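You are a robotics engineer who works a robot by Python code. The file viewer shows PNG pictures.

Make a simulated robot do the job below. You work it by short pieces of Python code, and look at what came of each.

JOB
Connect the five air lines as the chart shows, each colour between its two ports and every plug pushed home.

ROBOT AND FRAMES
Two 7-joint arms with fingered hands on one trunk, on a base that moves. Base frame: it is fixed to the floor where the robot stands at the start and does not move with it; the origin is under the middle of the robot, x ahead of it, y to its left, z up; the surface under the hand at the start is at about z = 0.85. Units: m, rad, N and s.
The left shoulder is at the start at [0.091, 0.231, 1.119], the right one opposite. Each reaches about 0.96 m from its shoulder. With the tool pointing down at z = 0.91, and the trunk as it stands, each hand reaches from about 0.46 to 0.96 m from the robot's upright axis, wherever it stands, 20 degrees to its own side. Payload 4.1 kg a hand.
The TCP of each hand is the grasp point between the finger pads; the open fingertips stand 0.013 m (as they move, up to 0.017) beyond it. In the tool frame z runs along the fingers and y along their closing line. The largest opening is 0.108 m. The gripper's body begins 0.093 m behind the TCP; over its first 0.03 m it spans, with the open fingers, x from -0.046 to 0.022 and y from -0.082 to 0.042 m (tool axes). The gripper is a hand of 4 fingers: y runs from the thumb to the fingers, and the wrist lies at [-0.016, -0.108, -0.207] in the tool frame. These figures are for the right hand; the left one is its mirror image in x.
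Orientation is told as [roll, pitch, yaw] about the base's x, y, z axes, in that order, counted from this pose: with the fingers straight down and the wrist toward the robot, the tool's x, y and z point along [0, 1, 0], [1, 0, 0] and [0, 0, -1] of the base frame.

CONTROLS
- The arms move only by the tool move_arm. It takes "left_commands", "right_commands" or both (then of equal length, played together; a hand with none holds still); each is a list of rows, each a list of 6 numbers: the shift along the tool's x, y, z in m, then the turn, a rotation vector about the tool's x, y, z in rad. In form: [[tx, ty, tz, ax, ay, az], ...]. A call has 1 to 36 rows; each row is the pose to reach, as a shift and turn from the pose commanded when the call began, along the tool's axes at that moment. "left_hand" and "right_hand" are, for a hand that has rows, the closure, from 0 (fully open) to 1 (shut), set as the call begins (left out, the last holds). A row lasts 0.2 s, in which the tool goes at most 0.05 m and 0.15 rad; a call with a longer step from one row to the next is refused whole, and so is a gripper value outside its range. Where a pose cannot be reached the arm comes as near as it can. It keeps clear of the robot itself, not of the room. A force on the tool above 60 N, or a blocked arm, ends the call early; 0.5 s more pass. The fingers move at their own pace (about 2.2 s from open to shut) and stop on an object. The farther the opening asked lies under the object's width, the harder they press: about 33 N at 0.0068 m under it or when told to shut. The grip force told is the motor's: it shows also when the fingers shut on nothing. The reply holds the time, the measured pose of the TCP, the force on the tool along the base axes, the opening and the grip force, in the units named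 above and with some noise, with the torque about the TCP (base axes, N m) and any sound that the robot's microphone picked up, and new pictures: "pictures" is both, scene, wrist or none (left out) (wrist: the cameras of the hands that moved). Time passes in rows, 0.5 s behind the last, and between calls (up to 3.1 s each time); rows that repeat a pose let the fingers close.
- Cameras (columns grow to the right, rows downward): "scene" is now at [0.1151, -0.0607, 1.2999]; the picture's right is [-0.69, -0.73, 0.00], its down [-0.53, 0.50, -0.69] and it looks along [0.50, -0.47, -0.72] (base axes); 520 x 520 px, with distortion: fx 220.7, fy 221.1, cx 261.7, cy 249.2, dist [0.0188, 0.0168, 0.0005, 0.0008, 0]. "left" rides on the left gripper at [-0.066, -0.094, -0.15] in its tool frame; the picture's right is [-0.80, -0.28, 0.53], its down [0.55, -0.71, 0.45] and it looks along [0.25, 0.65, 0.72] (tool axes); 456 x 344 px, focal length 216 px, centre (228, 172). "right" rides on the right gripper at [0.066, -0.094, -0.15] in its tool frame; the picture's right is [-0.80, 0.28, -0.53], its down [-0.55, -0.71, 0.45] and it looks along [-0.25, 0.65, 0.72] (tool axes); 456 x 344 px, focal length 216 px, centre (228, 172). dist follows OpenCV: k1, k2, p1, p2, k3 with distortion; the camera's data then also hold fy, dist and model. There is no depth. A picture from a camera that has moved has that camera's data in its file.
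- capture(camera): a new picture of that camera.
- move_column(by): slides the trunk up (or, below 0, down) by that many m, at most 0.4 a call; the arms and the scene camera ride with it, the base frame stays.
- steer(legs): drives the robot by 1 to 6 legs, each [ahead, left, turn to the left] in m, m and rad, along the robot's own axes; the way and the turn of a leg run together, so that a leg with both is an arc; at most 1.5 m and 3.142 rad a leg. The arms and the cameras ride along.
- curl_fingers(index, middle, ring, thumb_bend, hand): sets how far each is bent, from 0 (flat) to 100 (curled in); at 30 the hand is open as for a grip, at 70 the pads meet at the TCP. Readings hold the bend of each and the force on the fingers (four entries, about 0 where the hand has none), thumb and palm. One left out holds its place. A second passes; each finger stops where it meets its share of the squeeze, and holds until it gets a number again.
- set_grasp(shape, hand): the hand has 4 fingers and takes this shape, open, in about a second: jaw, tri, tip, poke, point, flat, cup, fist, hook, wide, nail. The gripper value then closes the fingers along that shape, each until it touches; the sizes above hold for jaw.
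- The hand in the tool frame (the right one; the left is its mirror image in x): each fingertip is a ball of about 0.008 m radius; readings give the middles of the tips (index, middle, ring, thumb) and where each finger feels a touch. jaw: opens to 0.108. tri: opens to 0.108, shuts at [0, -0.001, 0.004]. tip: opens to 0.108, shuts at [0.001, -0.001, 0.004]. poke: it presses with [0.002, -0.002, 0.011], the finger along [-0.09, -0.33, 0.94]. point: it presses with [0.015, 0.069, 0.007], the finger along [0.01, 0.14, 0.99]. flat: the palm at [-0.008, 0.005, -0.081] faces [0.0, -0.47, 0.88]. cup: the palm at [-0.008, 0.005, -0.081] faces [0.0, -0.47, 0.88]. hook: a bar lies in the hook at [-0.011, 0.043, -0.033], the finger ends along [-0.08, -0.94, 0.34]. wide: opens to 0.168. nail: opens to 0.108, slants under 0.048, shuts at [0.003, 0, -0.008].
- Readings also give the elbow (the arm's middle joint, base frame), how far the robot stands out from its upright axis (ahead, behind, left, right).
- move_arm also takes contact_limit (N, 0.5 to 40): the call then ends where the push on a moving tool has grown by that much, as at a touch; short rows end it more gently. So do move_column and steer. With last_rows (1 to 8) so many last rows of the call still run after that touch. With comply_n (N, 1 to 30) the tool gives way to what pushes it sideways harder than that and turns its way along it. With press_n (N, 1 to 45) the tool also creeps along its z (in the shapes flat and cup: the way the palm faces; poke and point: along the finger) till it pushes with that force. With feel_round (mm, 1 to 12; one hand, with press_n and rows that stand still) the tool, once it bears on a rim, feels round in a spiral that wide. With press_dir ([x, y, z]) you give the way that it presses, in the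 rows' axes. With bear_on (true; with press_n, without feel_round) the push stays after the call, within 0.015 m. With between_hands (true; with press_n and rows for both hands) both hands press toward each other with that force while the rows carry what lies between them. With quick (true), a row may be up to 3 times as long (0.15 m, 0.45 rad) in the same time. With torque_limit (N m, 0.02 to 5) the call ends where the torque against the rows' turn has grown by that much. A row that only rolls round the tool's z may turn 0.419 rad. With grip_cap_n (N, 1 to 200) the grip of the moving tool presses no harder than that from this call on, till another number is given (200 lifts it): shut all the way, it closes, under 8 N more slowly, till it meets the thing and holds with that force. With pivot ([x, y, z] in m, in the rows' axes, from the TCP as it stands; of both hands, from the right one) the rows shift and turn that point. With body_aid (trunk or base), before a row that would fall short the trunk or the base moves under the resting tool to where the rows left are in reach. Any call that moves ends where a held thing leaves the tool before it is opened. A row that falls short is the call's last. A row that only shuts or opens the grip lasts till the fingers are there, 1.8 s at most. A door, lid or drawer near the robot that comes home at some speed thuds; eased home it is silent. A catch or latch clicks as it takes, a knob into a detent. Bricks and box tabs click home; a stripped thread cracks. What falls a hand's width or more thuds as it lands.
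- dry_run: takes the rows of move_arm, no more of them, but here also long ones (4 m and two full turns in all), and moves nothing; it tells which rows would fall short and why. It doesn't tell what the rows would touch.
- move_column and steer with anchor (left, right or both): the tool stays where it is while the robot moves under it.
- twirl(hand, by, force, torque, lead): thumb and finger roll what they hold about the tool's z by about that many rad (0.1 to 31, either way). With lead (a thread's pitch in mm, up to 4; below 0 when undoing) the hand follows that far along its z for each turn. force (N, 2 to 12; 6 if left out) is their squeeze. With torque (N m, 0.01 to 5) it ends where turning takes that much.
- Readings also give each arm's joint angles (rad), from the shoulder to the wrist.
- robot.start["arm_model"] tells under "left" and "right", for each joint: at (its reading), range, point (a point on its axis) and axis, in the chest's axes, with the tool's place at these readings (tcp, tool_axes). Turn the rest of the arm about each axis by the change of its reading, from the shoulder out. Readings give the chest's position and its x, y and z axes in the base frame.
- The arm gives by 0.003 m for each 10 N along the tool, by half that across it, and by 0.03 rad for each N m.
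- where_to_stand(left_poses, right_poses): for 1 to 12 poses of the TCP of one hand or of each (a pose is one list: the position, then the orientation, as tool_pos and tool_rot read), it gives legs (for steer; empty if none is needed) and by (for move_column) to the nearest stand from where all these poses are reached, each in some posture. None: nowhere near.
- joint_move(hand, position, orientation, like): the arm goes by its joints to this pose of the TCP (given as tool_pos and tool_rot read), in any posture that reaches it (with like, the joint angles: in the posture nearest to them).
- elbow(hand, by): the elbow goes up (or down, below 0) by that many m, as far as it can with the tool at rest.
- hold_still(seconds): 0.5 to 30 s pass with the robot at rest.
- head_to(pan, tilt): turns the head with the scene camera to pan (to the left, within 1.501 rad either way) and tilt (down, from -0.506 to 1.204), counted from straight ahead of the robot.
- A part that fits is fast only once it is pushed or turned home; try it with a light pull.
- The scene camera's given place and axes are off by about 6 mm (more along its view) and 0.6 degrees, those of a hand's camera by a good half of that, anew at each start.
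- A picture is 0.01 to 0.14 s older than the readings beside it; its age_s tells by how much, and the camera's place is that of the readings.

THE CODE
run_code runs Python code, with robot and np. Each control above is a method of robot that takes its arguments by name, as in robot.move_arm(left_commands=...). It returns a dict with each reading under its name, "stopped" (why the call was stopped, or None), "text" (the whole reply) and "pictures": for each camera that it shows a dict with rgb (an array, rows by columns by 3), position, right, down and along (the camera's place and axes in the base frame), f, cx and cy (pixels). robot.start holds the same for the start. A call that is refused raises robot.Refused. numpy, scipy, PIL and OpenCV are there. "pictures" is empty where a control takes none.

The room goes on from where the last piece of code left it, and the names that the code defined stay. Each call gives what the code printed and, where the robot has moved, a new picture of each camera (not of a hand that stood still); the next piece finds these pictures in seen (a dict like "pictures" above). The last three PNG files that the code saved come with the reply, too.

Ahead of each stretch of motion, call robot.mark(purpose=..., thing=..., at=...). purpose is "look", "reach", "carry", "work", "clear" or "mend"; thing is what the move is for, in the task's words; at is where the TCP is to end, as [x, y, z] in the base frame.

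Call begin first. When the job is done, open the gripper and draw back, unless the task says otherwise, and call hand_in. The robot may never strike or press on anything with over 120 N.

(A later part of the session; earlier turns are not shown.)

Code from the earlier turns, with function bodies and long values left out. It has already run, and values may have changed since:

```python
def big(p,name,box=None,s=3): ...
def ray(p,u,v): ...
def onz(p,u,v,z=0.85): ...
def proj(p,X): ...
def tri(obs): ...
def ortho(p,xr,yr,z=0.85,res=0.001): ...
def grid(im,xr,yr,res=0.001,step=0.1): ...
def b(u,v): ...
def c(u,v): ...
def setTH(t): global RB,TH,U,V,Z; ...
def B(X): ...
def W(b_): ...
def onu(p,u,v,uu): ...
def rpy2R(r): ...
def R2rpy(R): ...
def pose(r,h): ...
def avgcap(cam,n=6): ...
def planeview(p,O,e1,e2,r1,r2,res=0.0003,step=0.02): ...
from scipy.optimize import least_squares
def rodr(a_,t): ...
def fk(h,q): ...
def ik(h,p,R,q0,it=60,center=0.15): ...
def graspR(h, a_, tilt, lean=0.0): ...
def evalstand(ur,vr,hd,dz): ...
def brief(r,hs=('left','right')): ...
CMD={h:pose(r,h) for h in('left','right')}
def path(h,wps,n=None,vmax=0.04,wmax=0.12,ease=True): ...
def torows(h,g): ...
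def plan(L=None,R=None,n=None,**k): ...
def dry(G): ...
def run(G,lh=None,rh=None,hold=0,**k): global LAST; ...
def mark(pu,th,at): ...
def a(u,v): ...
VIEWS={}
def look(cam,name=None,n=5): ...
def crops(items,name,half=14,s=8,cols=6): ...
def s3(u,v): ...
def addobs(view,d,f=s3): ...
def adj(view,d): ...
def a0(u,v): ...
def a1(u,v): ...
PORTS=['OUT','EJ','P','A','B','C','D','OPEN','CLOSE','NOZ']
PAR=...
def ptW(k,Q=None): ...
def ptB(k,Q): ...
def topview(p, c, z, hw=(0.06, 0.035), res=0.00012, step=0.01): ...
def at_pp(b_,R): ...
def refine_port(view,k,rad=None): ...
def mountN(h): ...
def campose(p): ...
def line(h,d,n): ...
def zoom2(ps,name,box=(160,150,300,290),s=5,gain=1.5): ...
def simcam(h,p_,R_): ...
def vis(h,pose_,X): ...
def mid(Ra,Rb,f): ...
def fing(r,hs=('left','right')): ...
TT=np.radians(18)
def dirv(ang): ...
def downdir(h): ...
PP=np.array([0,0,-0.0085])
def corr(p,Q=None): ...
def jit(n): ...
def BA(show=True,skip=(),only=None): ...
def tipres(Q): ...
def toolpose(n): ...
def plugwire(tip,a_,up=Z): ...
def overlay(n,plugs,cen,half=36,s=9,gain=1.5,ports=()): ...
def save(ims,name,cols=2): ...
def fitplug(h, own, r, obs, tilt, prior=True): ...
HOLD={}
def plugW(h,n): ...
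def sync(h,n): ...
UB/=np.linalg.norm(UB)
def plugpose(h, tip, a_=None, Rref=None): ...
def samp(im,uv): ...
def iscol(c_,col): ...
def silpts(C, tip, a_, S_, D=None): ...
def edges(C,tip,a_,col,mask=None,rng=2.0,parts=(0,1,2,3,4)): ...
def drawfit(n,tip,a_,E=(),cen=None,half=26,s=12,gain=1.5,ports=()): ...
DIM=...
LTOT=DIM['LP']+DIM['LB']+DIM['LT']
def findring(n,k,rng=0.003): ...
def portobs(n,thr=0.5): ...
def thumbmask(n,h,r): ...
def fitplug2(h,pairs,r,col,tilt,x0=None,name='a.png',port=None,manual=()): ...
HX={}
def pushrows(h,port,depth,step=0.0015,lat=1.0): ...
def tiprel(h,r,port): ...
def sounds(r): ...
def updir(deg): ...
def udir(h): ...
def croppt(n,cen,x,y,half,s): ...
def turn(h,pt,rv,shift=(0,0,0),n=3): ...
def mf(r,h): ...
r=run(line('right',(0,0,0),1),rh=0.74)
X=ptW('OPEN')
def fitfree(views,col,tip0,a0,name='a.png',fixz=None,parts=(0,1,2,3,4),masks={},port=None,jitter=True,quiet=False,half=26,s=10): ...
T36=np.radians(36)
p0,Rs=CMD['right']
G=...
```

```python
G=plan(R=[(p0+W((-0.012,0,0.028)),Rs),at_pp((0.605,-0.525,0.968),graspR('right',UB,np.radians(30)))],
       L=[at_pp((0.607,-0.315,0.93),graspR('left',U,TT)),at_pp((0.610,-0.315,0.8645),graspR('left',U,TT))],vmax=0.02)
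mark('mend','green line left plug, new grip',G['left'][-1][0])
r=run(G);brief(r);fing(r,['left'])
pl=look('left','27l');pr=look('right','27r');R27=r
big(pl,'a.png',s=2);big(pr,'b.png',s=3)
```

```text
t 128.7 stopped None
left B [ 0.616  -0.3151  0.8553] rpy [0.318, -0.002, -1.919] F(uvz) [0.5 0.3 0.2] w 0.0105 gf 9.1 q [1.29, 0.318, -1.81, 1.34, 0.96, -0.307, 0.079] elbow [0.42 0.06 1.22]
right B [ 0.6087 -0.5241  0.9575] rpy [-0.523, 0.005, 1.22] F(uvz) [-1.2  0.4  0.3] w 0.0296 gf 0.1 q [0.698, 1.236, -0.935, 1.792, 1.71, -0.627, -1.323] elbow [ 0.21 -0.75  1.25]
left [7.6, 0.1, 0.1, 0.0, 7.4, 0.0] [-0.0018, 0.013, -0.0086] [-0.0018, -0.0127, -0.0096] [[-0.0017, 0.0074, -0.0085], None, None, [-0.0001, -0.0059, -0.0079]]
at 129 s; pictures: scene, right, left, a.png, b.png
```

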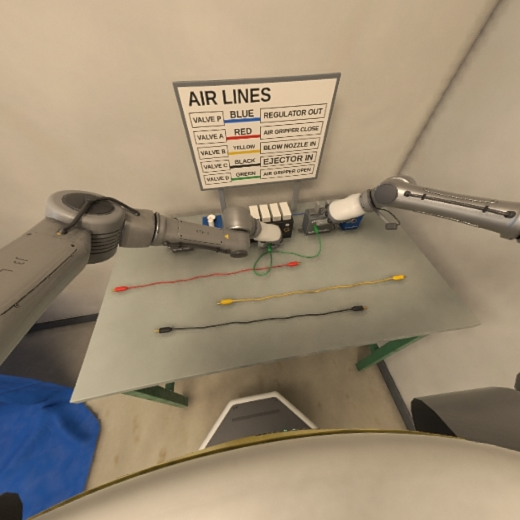

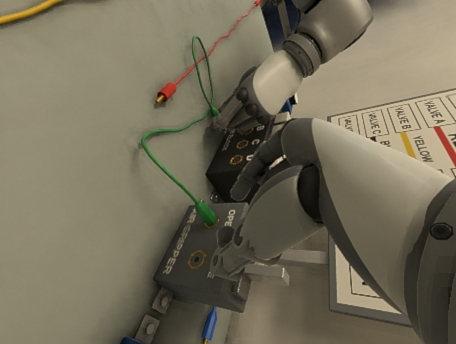

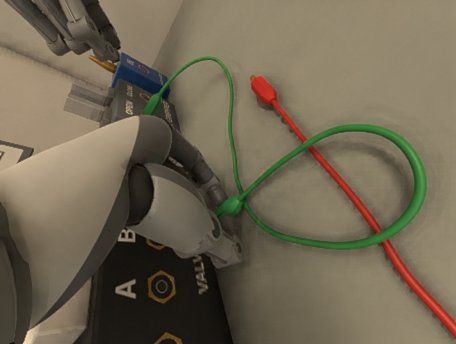

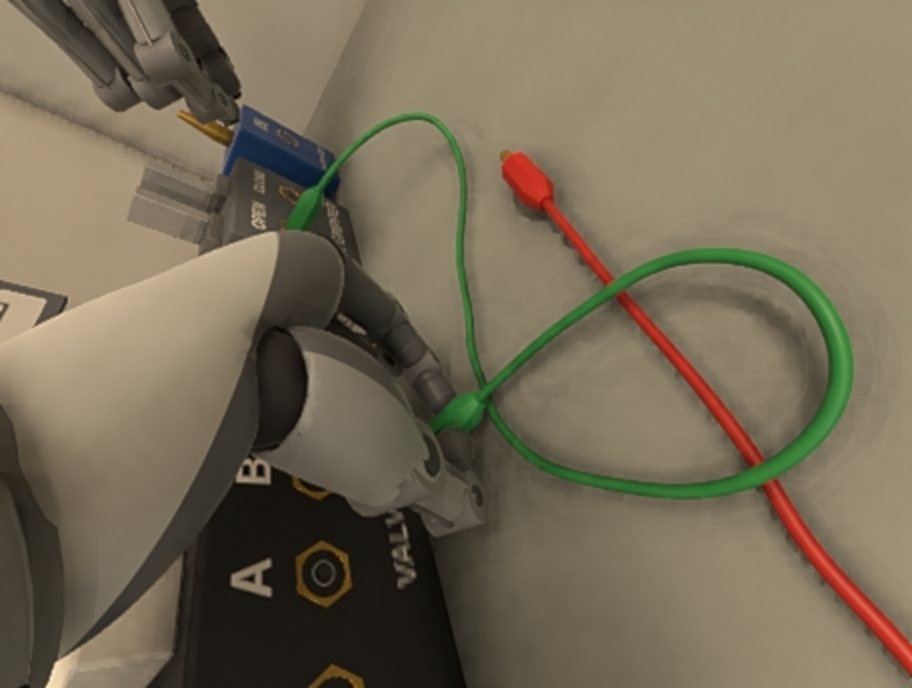

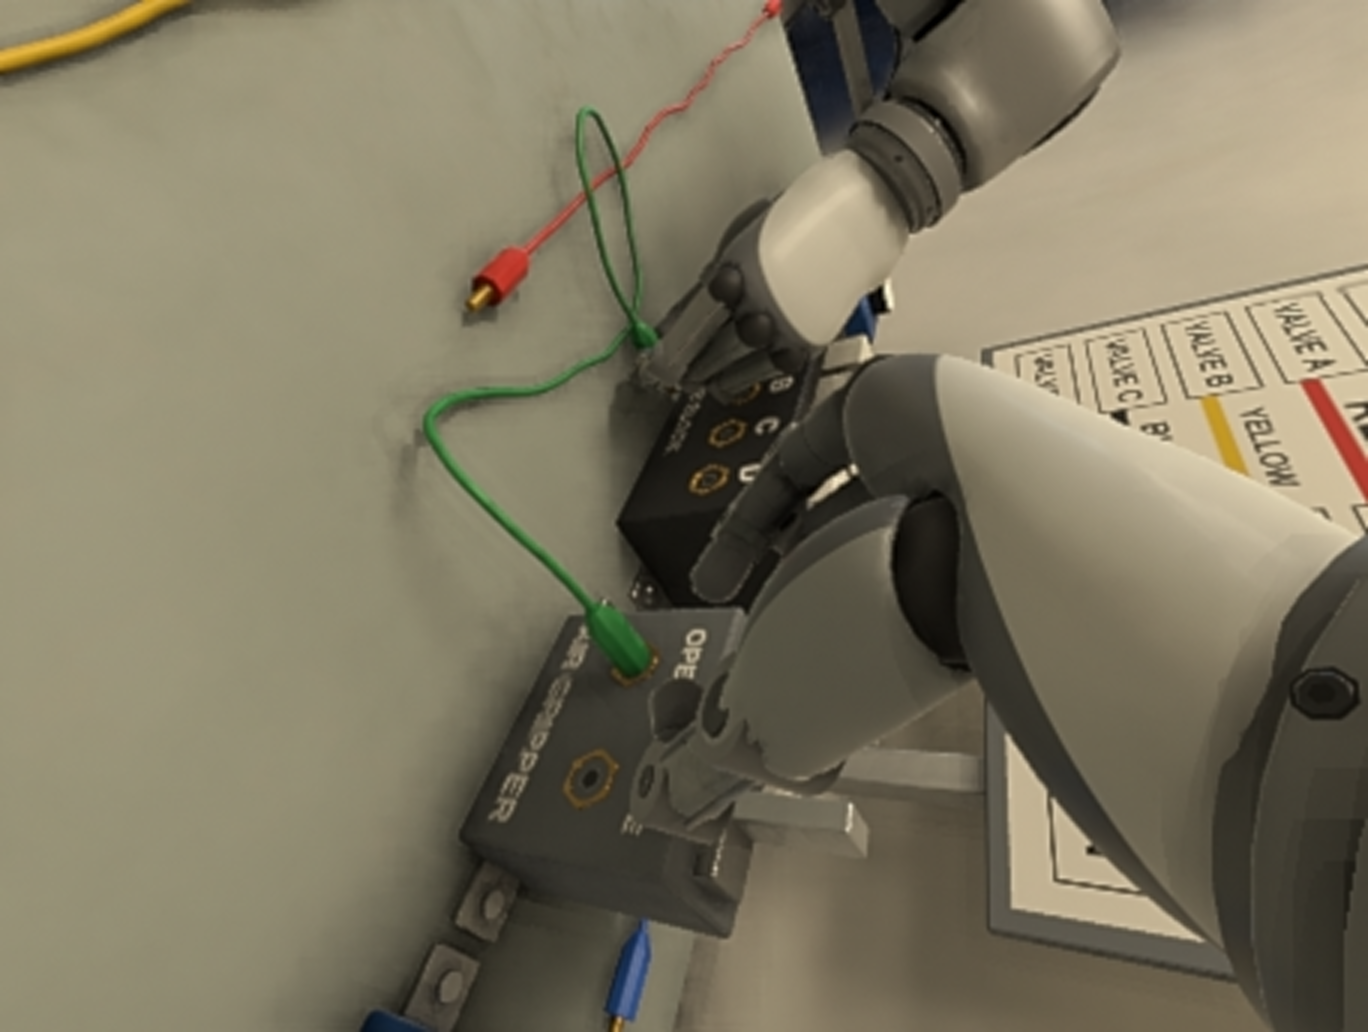

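```python
CMD['left']=pose(r,'left')
r=run(line('left',(0,0,-0.003),2));brief(r,['left']);fing(r,['left'])
p0,Rs=CMD['left'];c0=p0+Rs@PP
R36=graspR('left',U,T36,np.radians(-1))
g=[(p0,Rs)]*2+path('left',[(c0+0.0015*Z-0.0005*U-R36@PP,R36)],n=4)
r=run({'left':g},lh=0.77);brief(r,['left']);fing(r,['left'])
pl=look('left','28l');pr=look('right','28r')
zoom2([pl],'a.png')
ft=np.array(r['left_fingertips']);p_,R_=campose(pl);print(B(p_+R_@ft[0]),B(p_+R_@ft[3]))
t_,a_,_=fitfree(['28l'],'green',W((0.645,-0.315,PAR['zt']+0.0068)),U,fixz=PAR['zt']+0.0068,parts=(1,2),name='b.png')
```

```text
t 129.6 stopped None
left B [ 0.6138 -0.3143  0.853 ] rpy [0.318, -0.002, -1.919] F(uvz) [-0.4 -0.4 -0.5] w 0.0101 gf 8.6 q [1.286, 0.312, -1.81, 1.333, 0.96, -0.305, 0.075] elbow [0.42 0.06 1.22]
left [7.5, 0.0, 0.0, 0.1, 7.5, 0.1] [-0.0019, 0.0134, -0.0066] [-0.0018, -0.0127, -0.0096] [[-0.0015, 0.008, -0.0084], None, None, [-0.0012, -0.0058, -0.0077]]
t 132.1 stopped None
left B [ 0.6153 -0.3161  0.8547] rpy [0.621, -0.014, -1.924] F(uvz) [-0.2 -0.5 -0.3] w 0.0257 gf 0.0 q [1.0, 0.332, -1.55, 1.389, 0.264, -0.489, 0.182] elbow [0.37 0.1  1.13]
left [0.1, 0.0, 0.0, 0.0, 0.0, 0.1] [-0.0023, 0.0191, -0.0075] [-0.0002, -0.0198, -0.0094] None
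[ 0.6084 -0.3345  0.8598] [ 0.6092 -0.2955  0.8621]
tip [ 0.6368 -0.3212  0.8589] a [ 0.989 -0.149  0.   ] yaw -8.6 n [24] rms 0.88
at 132 s; pictures: scene, left, a.png, b.png
```

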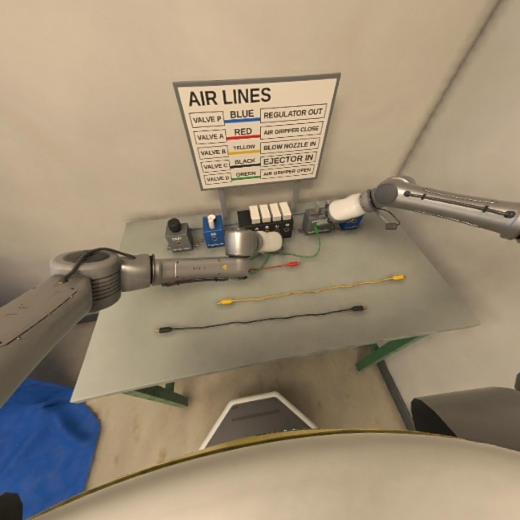

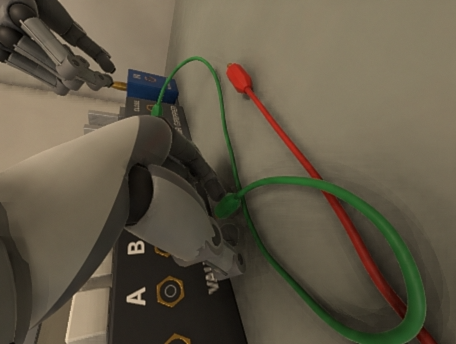

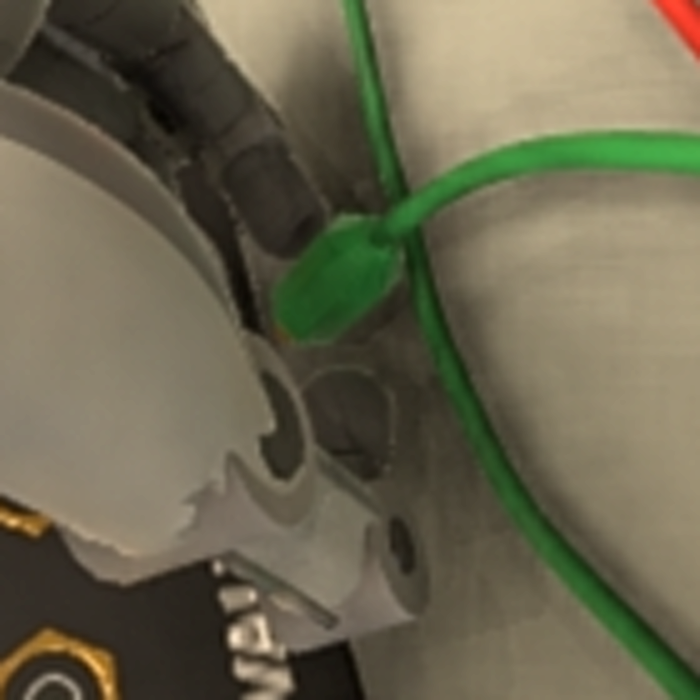

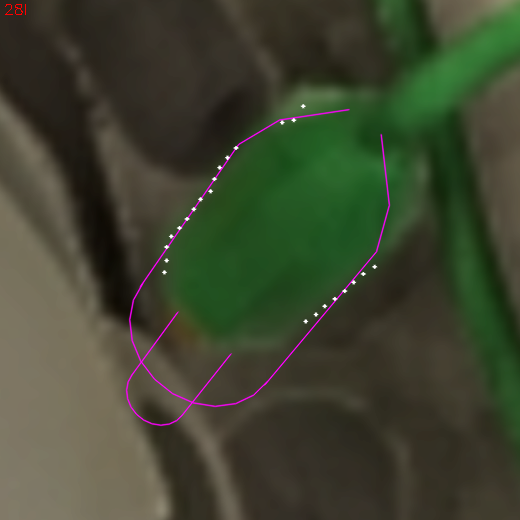

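```python
for n in('28l','28r'):VIEWS[n]['name']=n
cen=W((0.605,-0.318,0.865))
save([overlay('28r',[],cen,half=30,s=11,gain=1.8),overlay('28l',[],cen,half=30,s=11,gain=1.8)],'a.png')
```

```text
at 132 s; pictures: a.png
```

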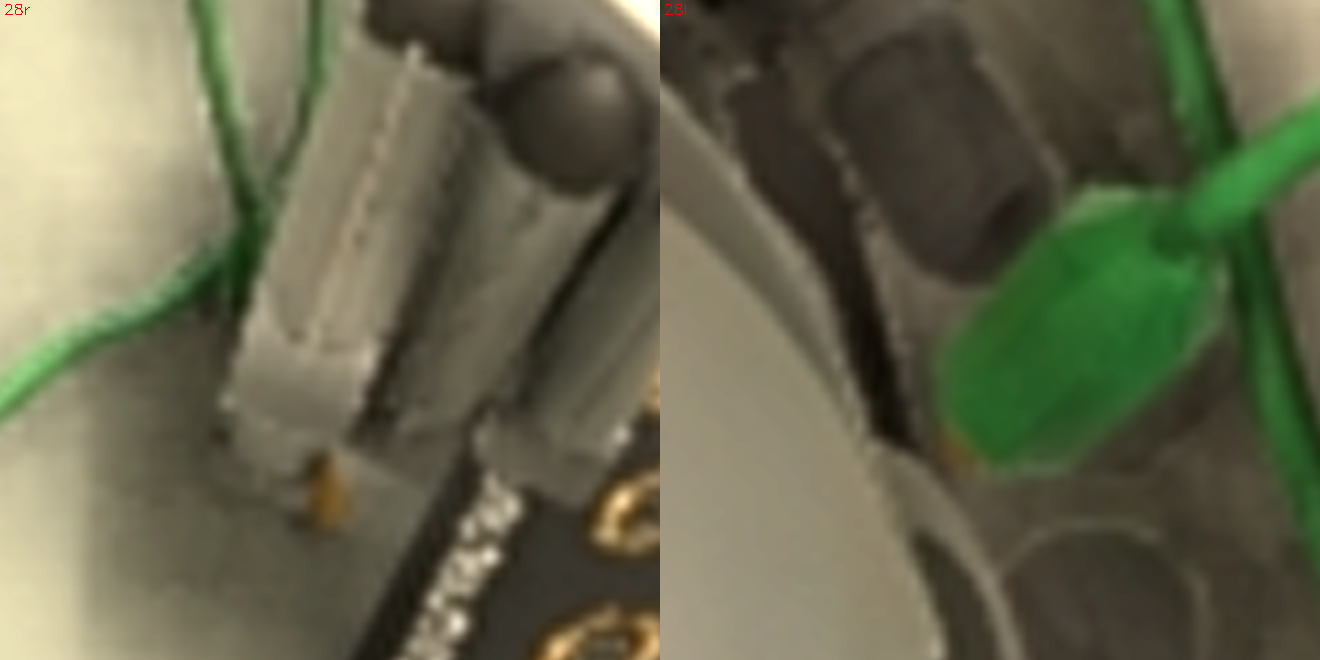

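```python
man=[('28r',0.001,croppt('28r',cen,328,515,30,11),0.6),('28l',0.001,croppt('28l',cen,972-660,440,30,11),1.5),('28l',LTOT,croppt('28l',cen,1175-660,228,30,11),0.6),('28l',DIM['LP'],croppt('28l',cen,1015-660,395,30,11),0.8)]
def mkp(z): return W(z[:3]),W([np.cos(z[3])*np.cos(z[4]),np.sin(z[3])*np.cos(z[4]),np.sin(z[4])])
def f(z):
    t,a_=mkp(z);res=[]
    for v,dd,uv,sg in man: res+=list((proj(corr(VIEWS[v]),t-dd*a_)[0]-uv)/sg)
    return res
s_=least_squares(f,[0.635,-0.32,0.857,0,-0.2],x_scale=[.001]*3+[.03]*2);print(s_.x,np.degrees(s_.x[3:]),s_.fun.round(1))
t_,a_=mkp(s_.x)
t_,a_,_=fitfree(['28l','28r'],'green',t_,a_,name='b.png',s=12)
print('pinch',B(t_-0.032*a_))
```

```text
[ 0.6329 -0.3271  0.8546 -0.2979 -0.0783] [-17.0677  -4.4856] [ 1.2  0.2  0.4 -0.2 -0.1  0.1  0.7 -0.5]
tip [ 0.6322 -0.3271  0.8546] a [ 0.955 -0.291 -0.058] yaw -16.9 n [30, 17] rms 0.87 
pinch [ 0.6016 -0.3178  0.8565]
at 132 s; pictures: b.png
```

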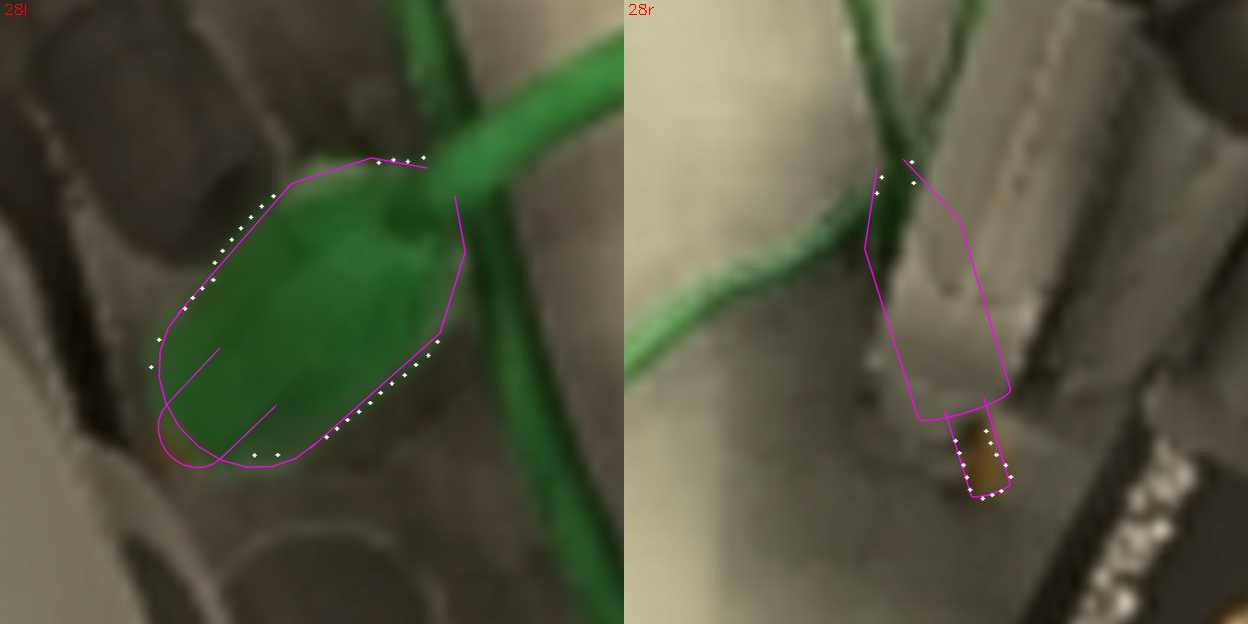

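```python
CMD['left']=toolpose('28l')
R36=graspR('left',dirv(np.radians(-15)),T36,np.radians(-2))
g=at_pp((0.6018,-0.3172,0.861),R36)
mark('mend','green line left plug',g[0])
r=run(plan(L=[g],n=3));brief(r,['left']);fing(r,['left'])
r=run(line('left',(0,0,0),5),press_n=3.5,press_dir=downdir('left'));brief(r,['left']);fing(r,['left']);print(mf(r,'left'))
pl=look('left','29l');zoom2([pl],'a.png')
```

```text
t 133.1 stopped None
left B [ 0.607  -0.3172  0.856 ] rpy [0.637, -0.038, -2.176] F(uvz) [ 0.1 -0.7  0.3] w 0.0257 gf 0.1 q [1.098, 0.382, -1.691, 1.377, 0.386, -0.209, 0.052] elbow [0.39 0.11 1.16]
left [0.0, 0.1, 0.0, 0.0, 0.0, 0.1] [-0.0023, 0.0191, -0.0075] [-0.0002, -0.0198, -0.0094] None
t 134.2 stopped None
left B [ 0.6082 -0.3182  0.8527] rpy [0.637, -0.038, -2.174] F(uvz) [1.3 0.7 5.1] w 0.0259 gf 0.1 q [1.094, 0.377, -1.695, 1.363, 0.387, -0.202, 0.049] elbow [0.39 0.11 1.16]
left [0.1, 0.1, 0.0, 0.0, 4.5, 0.0] [-0.0023, 0.0191, -0.0075] [0.0002, -0.0211, -0.0103] [None, None, None, [-0.0051, -0.0155, -0.0011]]
[-0.3 -0.   1.2]
at 134 s; pictures: scene, left, a.png
```

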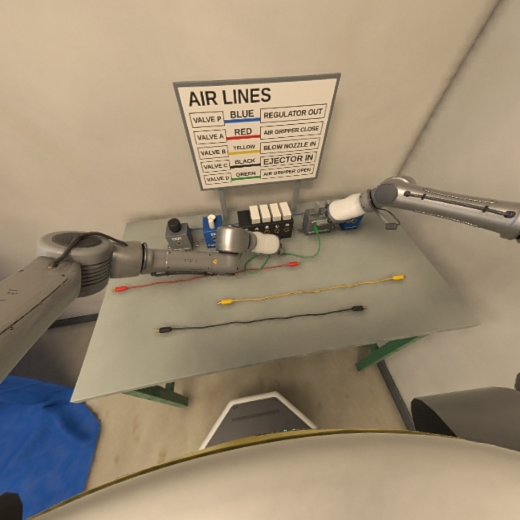

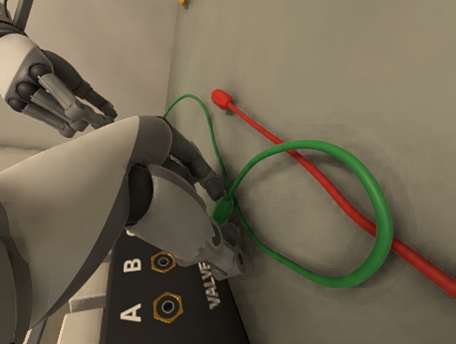

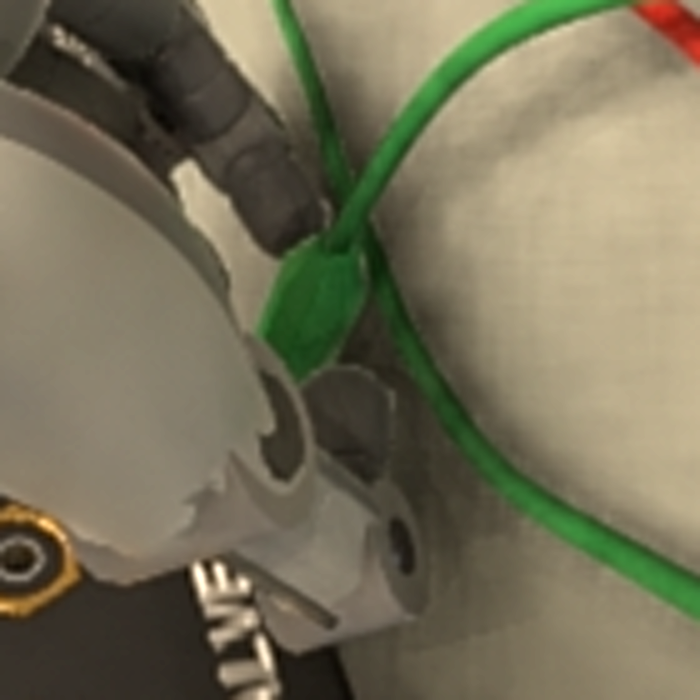

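```python
pr=look('right','29r')
for n in('29l','29r'):VIEWS[n]['name']=n
t_,a_,ims=fitfree(['29l'],'green',W((0.635,-0.318,0.858)),dirv(0.05),fixz=0.858,name=None,s=12)
ft=np.array(r['left_fingertips']);p_,R_=toolpose('29l');print(B(p_+R_@ft[0]),B(p_+R_@ft[3]),'pinch',B(t_-0.032*a_))
save(ims+[drawfit('29r',t_,a_,s=12)],'a.png');big(pr,'b.png',(100,0,400,200),4)
```

```text
tip [ 0.6306 -0.321   0.858 ] a [ 0.986 -0.164 -0.   ] yaw -9.4 n [29] rms 0.51 
[ 0.5958 -0.3343  0.8566] [ 0.6063 -0.2954  0.8588] pinch [ 0.5991 -0.3158  0.858 ]
at 134 s; pictures: a.png, b.png
```

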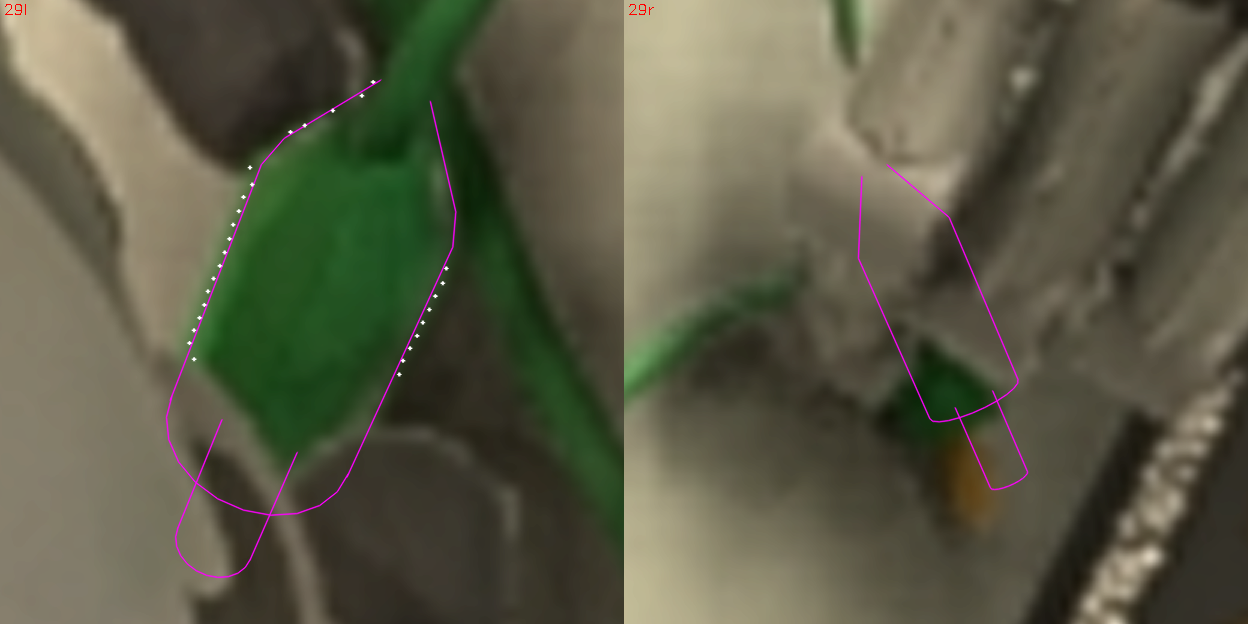

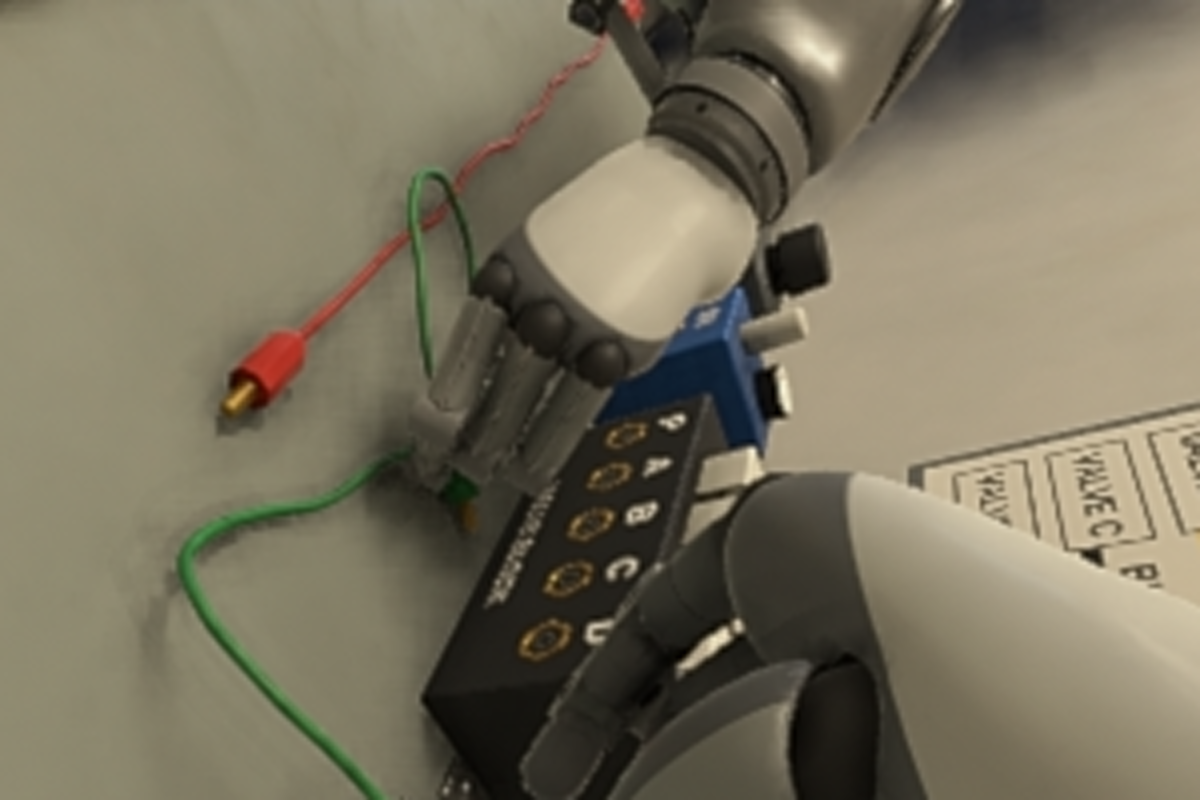

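```python
c29=t_-0.027*a_
man=[('29r',0.001,croppt('29r',c29,980-624,520,26,12),0.6),('29r',DIM['LP'],croppt('29r',c29,955-624,432,26,12),0.8),('29l',LTOT,croppt('29l',c29,380,140,26,12),0.6)]
def f2(z): return f(z)+[(z[3]+0.28)/0.1]
s_=least_squares(f2,[0.635,-0.32,0.857,-0.2,-0.1],x_scale=[.001]*3+[.03]*2);print(s_.x,np.degrees(s_.x[3:]),s_.fun.round(1))
t_,a_=mkp(s_.x)
t_,a_,_=fitfree(['29l','29r'],'green',t_,a_,name='b.png',s=12)
print('pinch',B(t_-0.032*a_))
```

```text
[ 0.6329 -0.3278  0.8544 -0.2967 -0.0829] [-16.9986  -4.7476] [-0.1 -0.4  0.2  0.6  0.  -0.  -0.2]
tip [ 0.631  -0.3278  0.8553] a [ 0.958 -0.285 -0.033] yaw -16.6 n [29, 21] rms 0.95 
pinch [ 0.6003 -0.3187  0.8564]
at 134 s; pictures: b.png
```

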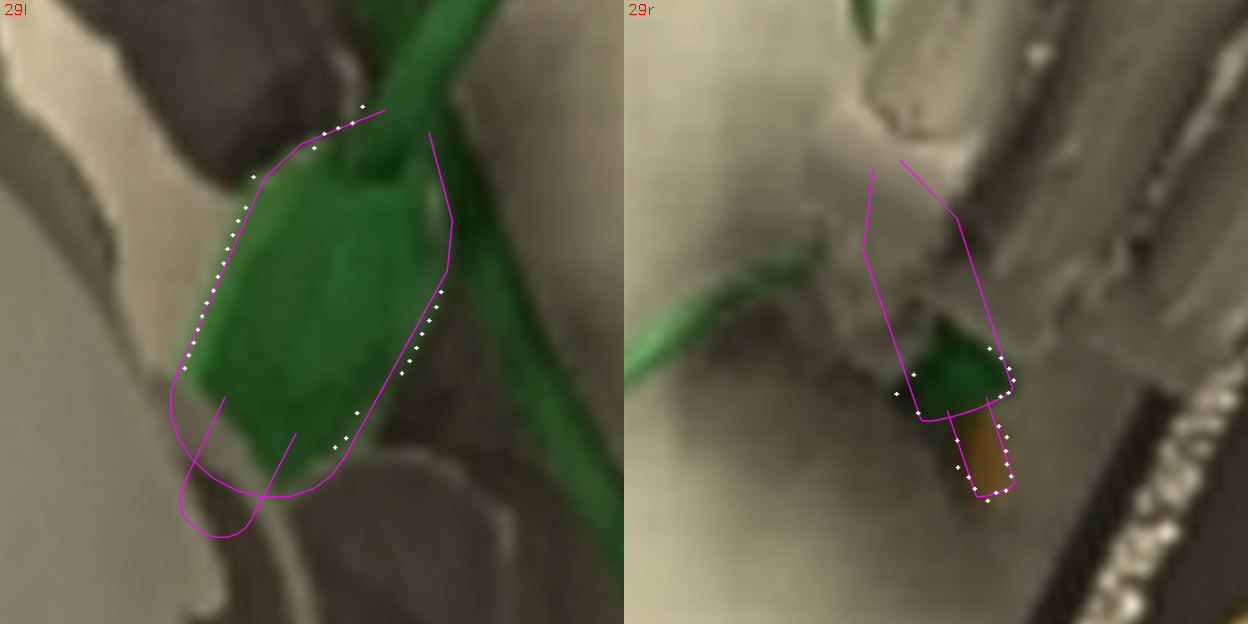

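```python
ZT=0.8503;ZC=ZT+0.0068
r=run(line('left',W((-0.0005,-0.002,0)),5),lh=1.0,grip_cap_n=8,press_n=3,press_dir=downdir('left'));brief(r,['left']);fing(r,['left'])
mark('carry','green line to valve D',ptW('D')-0.03*UB)
r=run(line('left',(0,0,0.016),2));fing(r,['left'])
if r['stopped'] is None and r['left_finger forces'][0]>1:
    HOLD['left']=(PP+np.array([np.cos(T36),0,np.sin(T36)])*0.032+np.array([-np.sin(T36),0,np.cos(T36)])*0.002,np.array([np.cos(T36),0,np.sin(T36)]))
    RLi=graspR('left',UB,T36)
    g=plugpose('left',ptW('D')-0.010*UB,Rref=RLi)
    G=plan(L=[at_pp((0.602,-0.345,0.897),mid(CMD['left'][1],RLi,0.5)),g],vmax=0.015)
    r=run(G,lh=1.0,grip_cap_n=20);brief(r,['left']);fing(r,['left'])
    pl=look('left','30l');pr=look('right','30r')
    fitplug2('left',[('30l','30r')],r,'green',T36,x0=[0.032,0,0.002,0,0.03],port='D')
```

```text
t 135.9 stopped None
left B [ 0.6084 -0.3202  0.8554] rpy [0.637, -0.038, -2.174] F(uvz) [ 1.3 -0.4  2.5] w 0.0107 gf 8.0 q [1.096, 0.374, -1.693, 1.365, 0.389, -0.206, 0.051] elbow [0.39 0.1  1.17]
left [10.2, 0.0, 0.1, 0.1, 7.7, 0.0] [-0.0033, 0.012, -0.0077] [-0.0004, -0.0126, -0.0096] [[-0.0039, 0.008, -0.0064], None, None, [-0.0016, -0.0072, -0.009]]
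left [3.5, 0.0, 0.0, 0.0, 3.6, 0.0] [-0.0025, 0.0133, -0.0073] [-0.0004, -0.0126, -0.0096] [[-0.0029, 0.0076, -0.0078], None, None, [-0.0016, -0.0066, -0.0088]]
t 138.6 stopped None
left B [ 0.6145 -0.3892  0.8943] rpy [0.626, 0.001, -1.921] F(uvz) [-0.2 -0.4  0.1] w 0.0098 gf 8.7 q [1.117, 0.194, -1.569, 1.321, 0.349, -0.571, 0.209] elbow [0.39 0.03 1.16]
left [8.5, 0.1, 0.0, 0.0, 8.5, 0.0] [-0.0031, 0.0115, -0.0076] [-0.0018, -0.0129, -0.0091] [[-0.0023, 0.0071, -0.0081], None, None, [-0.0016, -0.006, -0.008]]
left ahead,y,down [32.1  0.7  0.2] yaw,pitchdown [0.2 7. ] ± [2.  1.4] tipB [ 0.6385 -0.39    0.8934] aB [ 0.992 -0.005 -0.123]
{'30l': ([0.2, -0.9, -1.5], ['B', 'C']), '30r': ([-0.1, 0.3, 0.2], ['CLOSE'])}
tip - port (u,v,z mm) [-14.2  -0.6  -7.7]
at 139 s; pictures: scene, left, a.png
```

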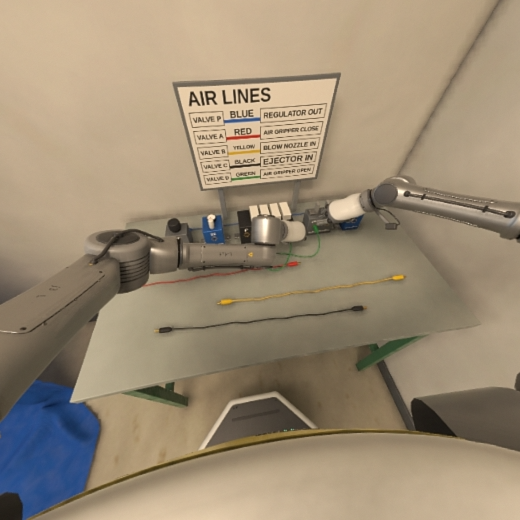

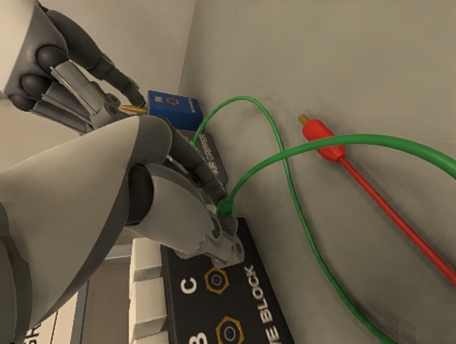

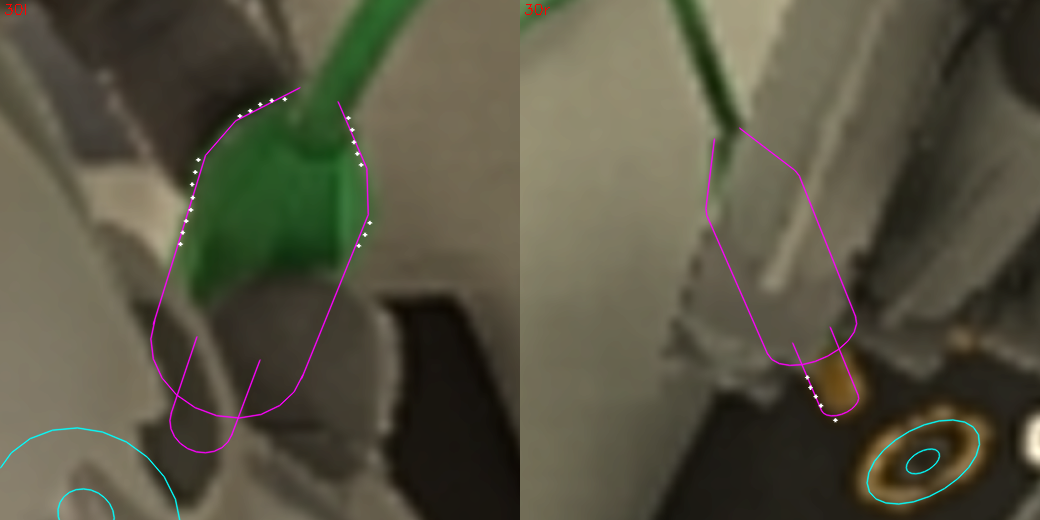

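```python
def lastcen(h,o):
    t,a_=plugW(h,o);return t-0.027*a_
c_=lastcen('left','30l')
man=[('30r',0.001,croppt('30r',c_,845-520,400,26,10),0.3),('30r',LTOT,croppt('30r',c_,735-520,132,26,10),0.6),('30l',LTOT,croppt('30l',c_,318,125,26,10),0.7)]
fitplug2('left',[('30l','30r')],r,'green',T36,x0=HX['left'],port='D',manual=man,name=None)
sync('left','30l')
g=plugpose('left',ptW('D')-0.004*UB)
r=run(plan(L=[g],n=4));brief(r,['left']);fing(r,['left'])
pl=look('left','31l');pr=look('right','31r')
fitplug2('left',[('30l','30r'),('31l','31r')],r,'green',T36,x0=HX['left'],port='D',manual=man)
```

```text
left ahead,y,down [32.1  0.6  0. ] yaw,pitchdown [1.5 6.3] ± [1.3 1. ] tipB [ 0.6386 -0.3906  0.8941] aB [ 0.994 -0.026 -0.11 ]
{'30l': ([0.3, -0.9, -1.5], ['B', 'C']), '30r': ([-0.2, 0.3, 0.1], ['CLOSE'])}
tip - port (u,v,z mm) [-14.1  -1.2  -7. ]
t 139.9 stopped None
left B [ 0.6243 -0.3879  0.8997] rpy [0.74, 0.005, -1.891] F(uvz) [-1.1 -0.6 -0.4] w 0.0098 gf 8.7 q [1.059, 0.171, -1.527, 1.293, 0.161, -0.618, 0.241] elbow [0.38 0.03 1.13]
left [8.4, 0.1, 0.0, 0.0, 8.5, 0.0] [-0.0031, 0.0115, -0.0076] [-0.0018, -0.0129, -0.0091] [[-0.0023, 0.0068, -0.0076], None, None, [-0.0006, -0.0057, -0.0076]]
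left ahead,y,down [31.9  0.6 -0.1] yaw,pitchdown [1.4 6.3] ± [1.1 0.8] tipB [ 0.6487 -0.3896  0.9014] aB [1.    0.004 0.002]
{'30l': ([0.3, -1.0, -1.5], ['B', 'C']), '30r': ([-0.2, 0.3, 0.1], ['CLOSE']), '31l': ([-0.4, -0.7, -1.3], ['B', 'C']), '31r': ([0.0, 0.3, 0.1], ['CLOSE'])}
tip - port (u,v,z mm) [-4.1 -0.2  0.3]
at 140 s; pictures: scene, left, a.png
```

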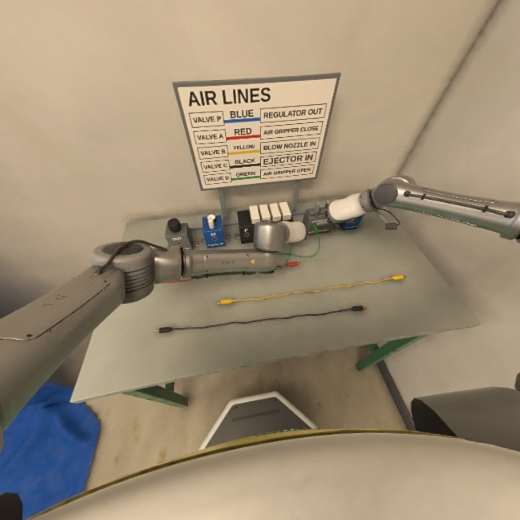

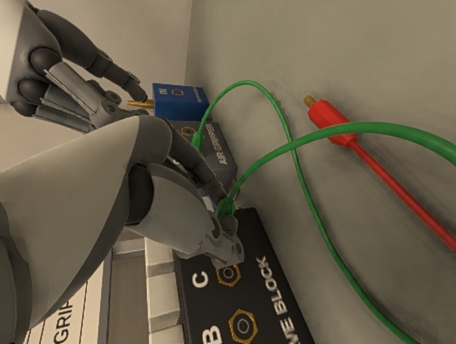

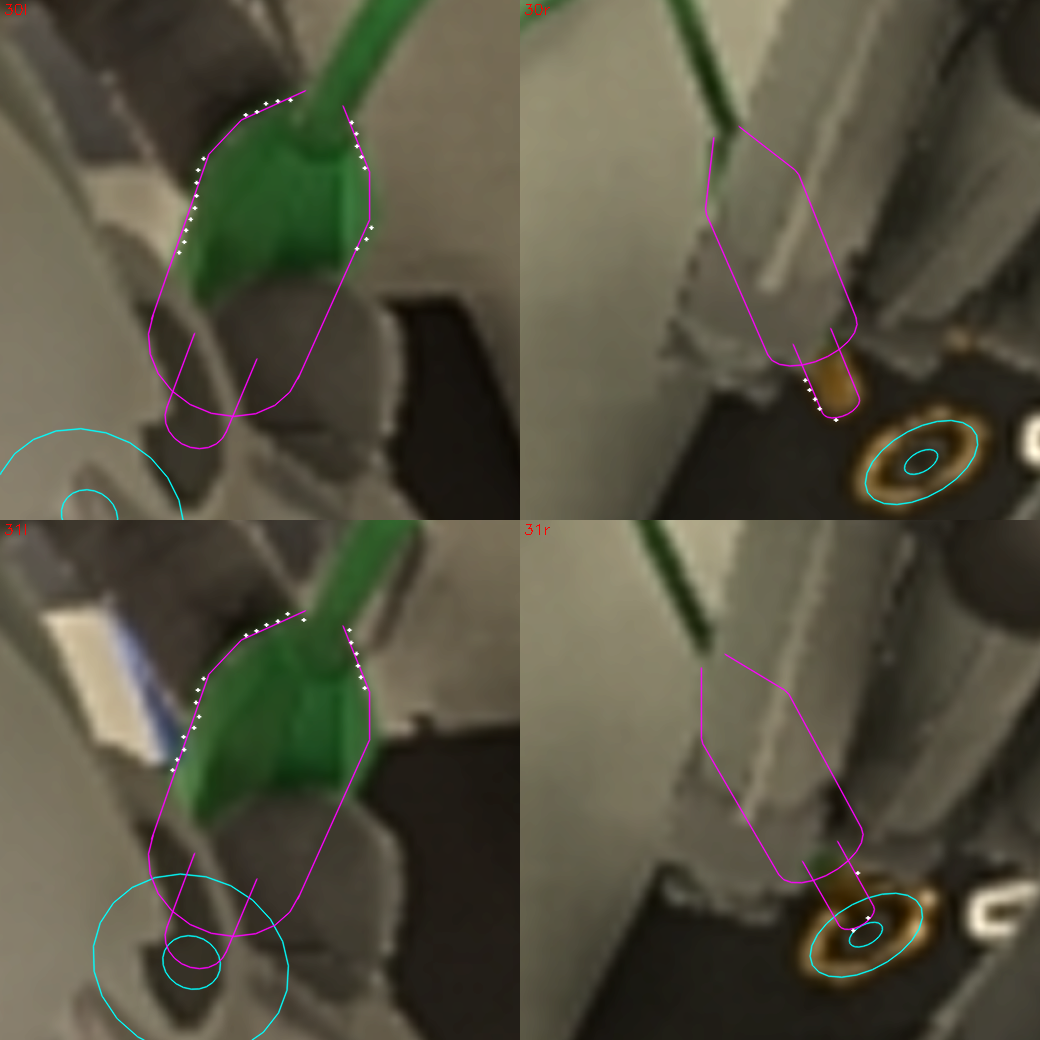

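```python
sync('left','31l')
G=pushrows('left','D',0.012,step=0.002,lat=0.7)
mark('work','green plug into valve D',G['left'][-1][0])
r=run(G,contact_limit=6);brief(r,['left']);fing(r,['left']);print(tiprel('left',r,'D'),sounds(r),r['left_wrist_torque'])
pl=look('left','32l');pr=look('right','32r')
fitplug2('left',[('32l','32r')],r,'green',T36,x0=HX['left'],port='D')
```

```text
t 141.9 stopped stopped in row 8 (left hand): the force on the tool changed by as much as was asked; the commanded pose now lies on the row's line, as far along as the tool got
left B [ 0.6344 -0.3872  0.8968] rpy [0.739, 0.006, -1.89] F(uvz) [ 2.7 -1.  -0.2] w 0.0084 gf 19.9 q [1.066, 0.166, -1.525, 1.262, 0.176, -0.592, 0.229] elbow [0.38 0.03 1.14]
left [17.9, 0.0, 0.0, 0.0, 17.0, 0.0] [-0.0025, 0.012, -0.0073] [-0.0011, -0.012, -0.0092] [[-0.0009, 0.0087, -0.0062], None, None, [-0.0004, -0.0056, -0.007]]
[6.2 2.2 0.3] [] [0.02, 0.0, -0.03]
left ahead,y,down [32.   0.1  0.3] yaw,pitchdown [1.4 2.9] ± [1.9 1.6] tipB [ 0.6579 -0.3888  0.9032] aB [0.998 0.003 0.06 ]
{'32l': ([0.4, -0.7, 0.4], ['B', 'C']), '32r': ([0.0, 0.3, 0.1], ['CLOSE'])}
tip - port (u,v,z mm) [5.2 0.6 2.1]
at 142 s; pictures: scene, left, a.png
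```

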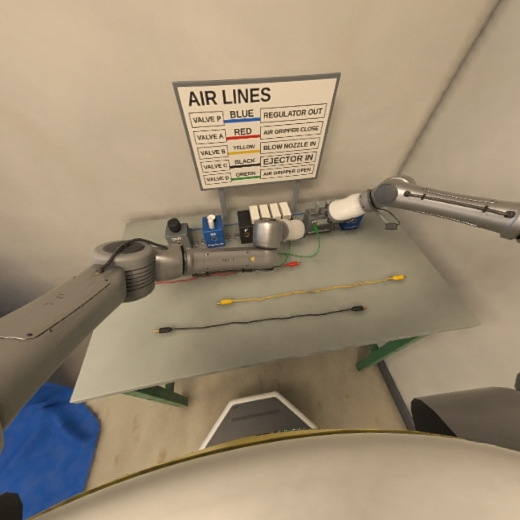

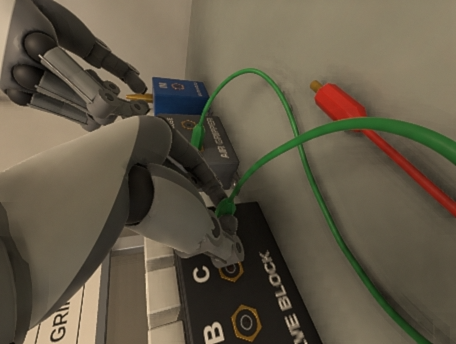

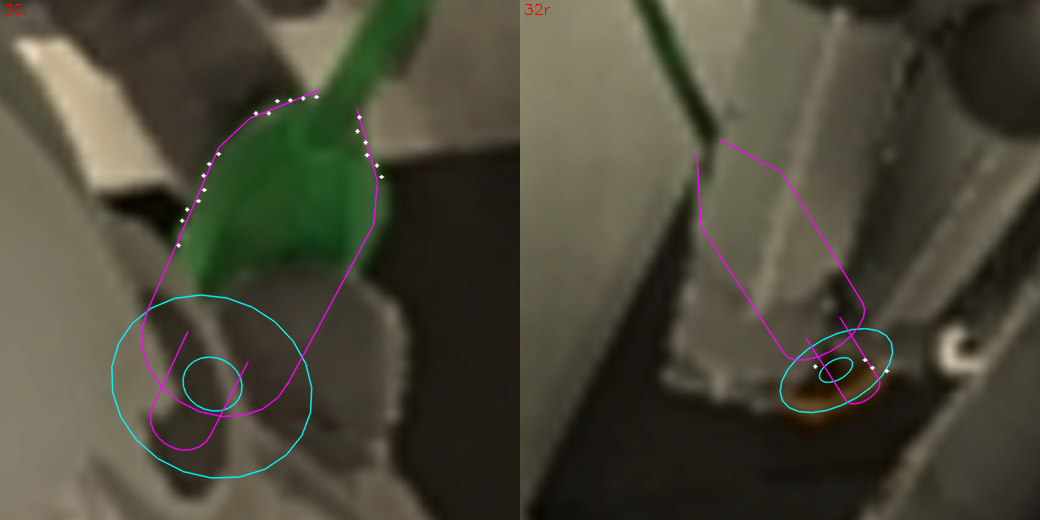

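```python
sync('left','32l')
r=run(line('left',(0,0,0),7),lh=1.0,grip_cap_n=200,press_n=20,press_dir=udir('left'));brief(r,['left']);fing(r,['left']);print(mf(r,'left'),tiprel('left',r,'D'),sounds(r))
if not sounds(r):
    r=run(line('left',(0,0,0),5),press_n=22,press_dir=udir('left'));brief(r,['left']);fing(r,['left']);print(mf(r,'left'),tiprel('left',r,'D'),sounds(r))
pl=look('left','33l');pr=look('right','33r')
fitplug2('left',[('33l','33r')],r,'green',T36,x0=HX['left'],port='D')
```

```text
t 143.8 stopped None
left B [ 0.6434 -0.3878  0.8989] rpy [0.737, 0.001, -1.892] F(uvz) [-17.4   6.1  -2.4] w 0.0098 gf 32.9 q [1.08, 0.15, -1.527, 1.21, 0.209, -0.553, 0.213] elbow [0.38 0.02 1.14]
left [30.5, 0.0, 0.1, 0.1, 36.4, 0.0] [-0.0031, 0.0109, -0.0077] [-0.0023, -0.0131, -0.0094] [[-0.0006, 0.0074, -0.0063], None, None, [0.0027, -0.0069, -0.005]]
[-12.7   3.8  -0.6] [15.8  1.3  4.2] ['heard: snap']
left ahead,y,down [29.1  0.3 -1. ] yaw,pitchdown [5.7 7.2] ± [2.2 1.6] tipB [ 0.6636 -0.3919  0.9014] aB [ 0.997 -0.073 -0.019]
{'33l': ([0.0, -1.1, -1.2], ['B', 'C']), '33r': ([-0.5, -0.0, -0.5], ['CLOSE'])}
tip - port (u,v,z mm) [10.9 -2.6  0.3]
at 144 s; pictures: scene, left, a.png
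```

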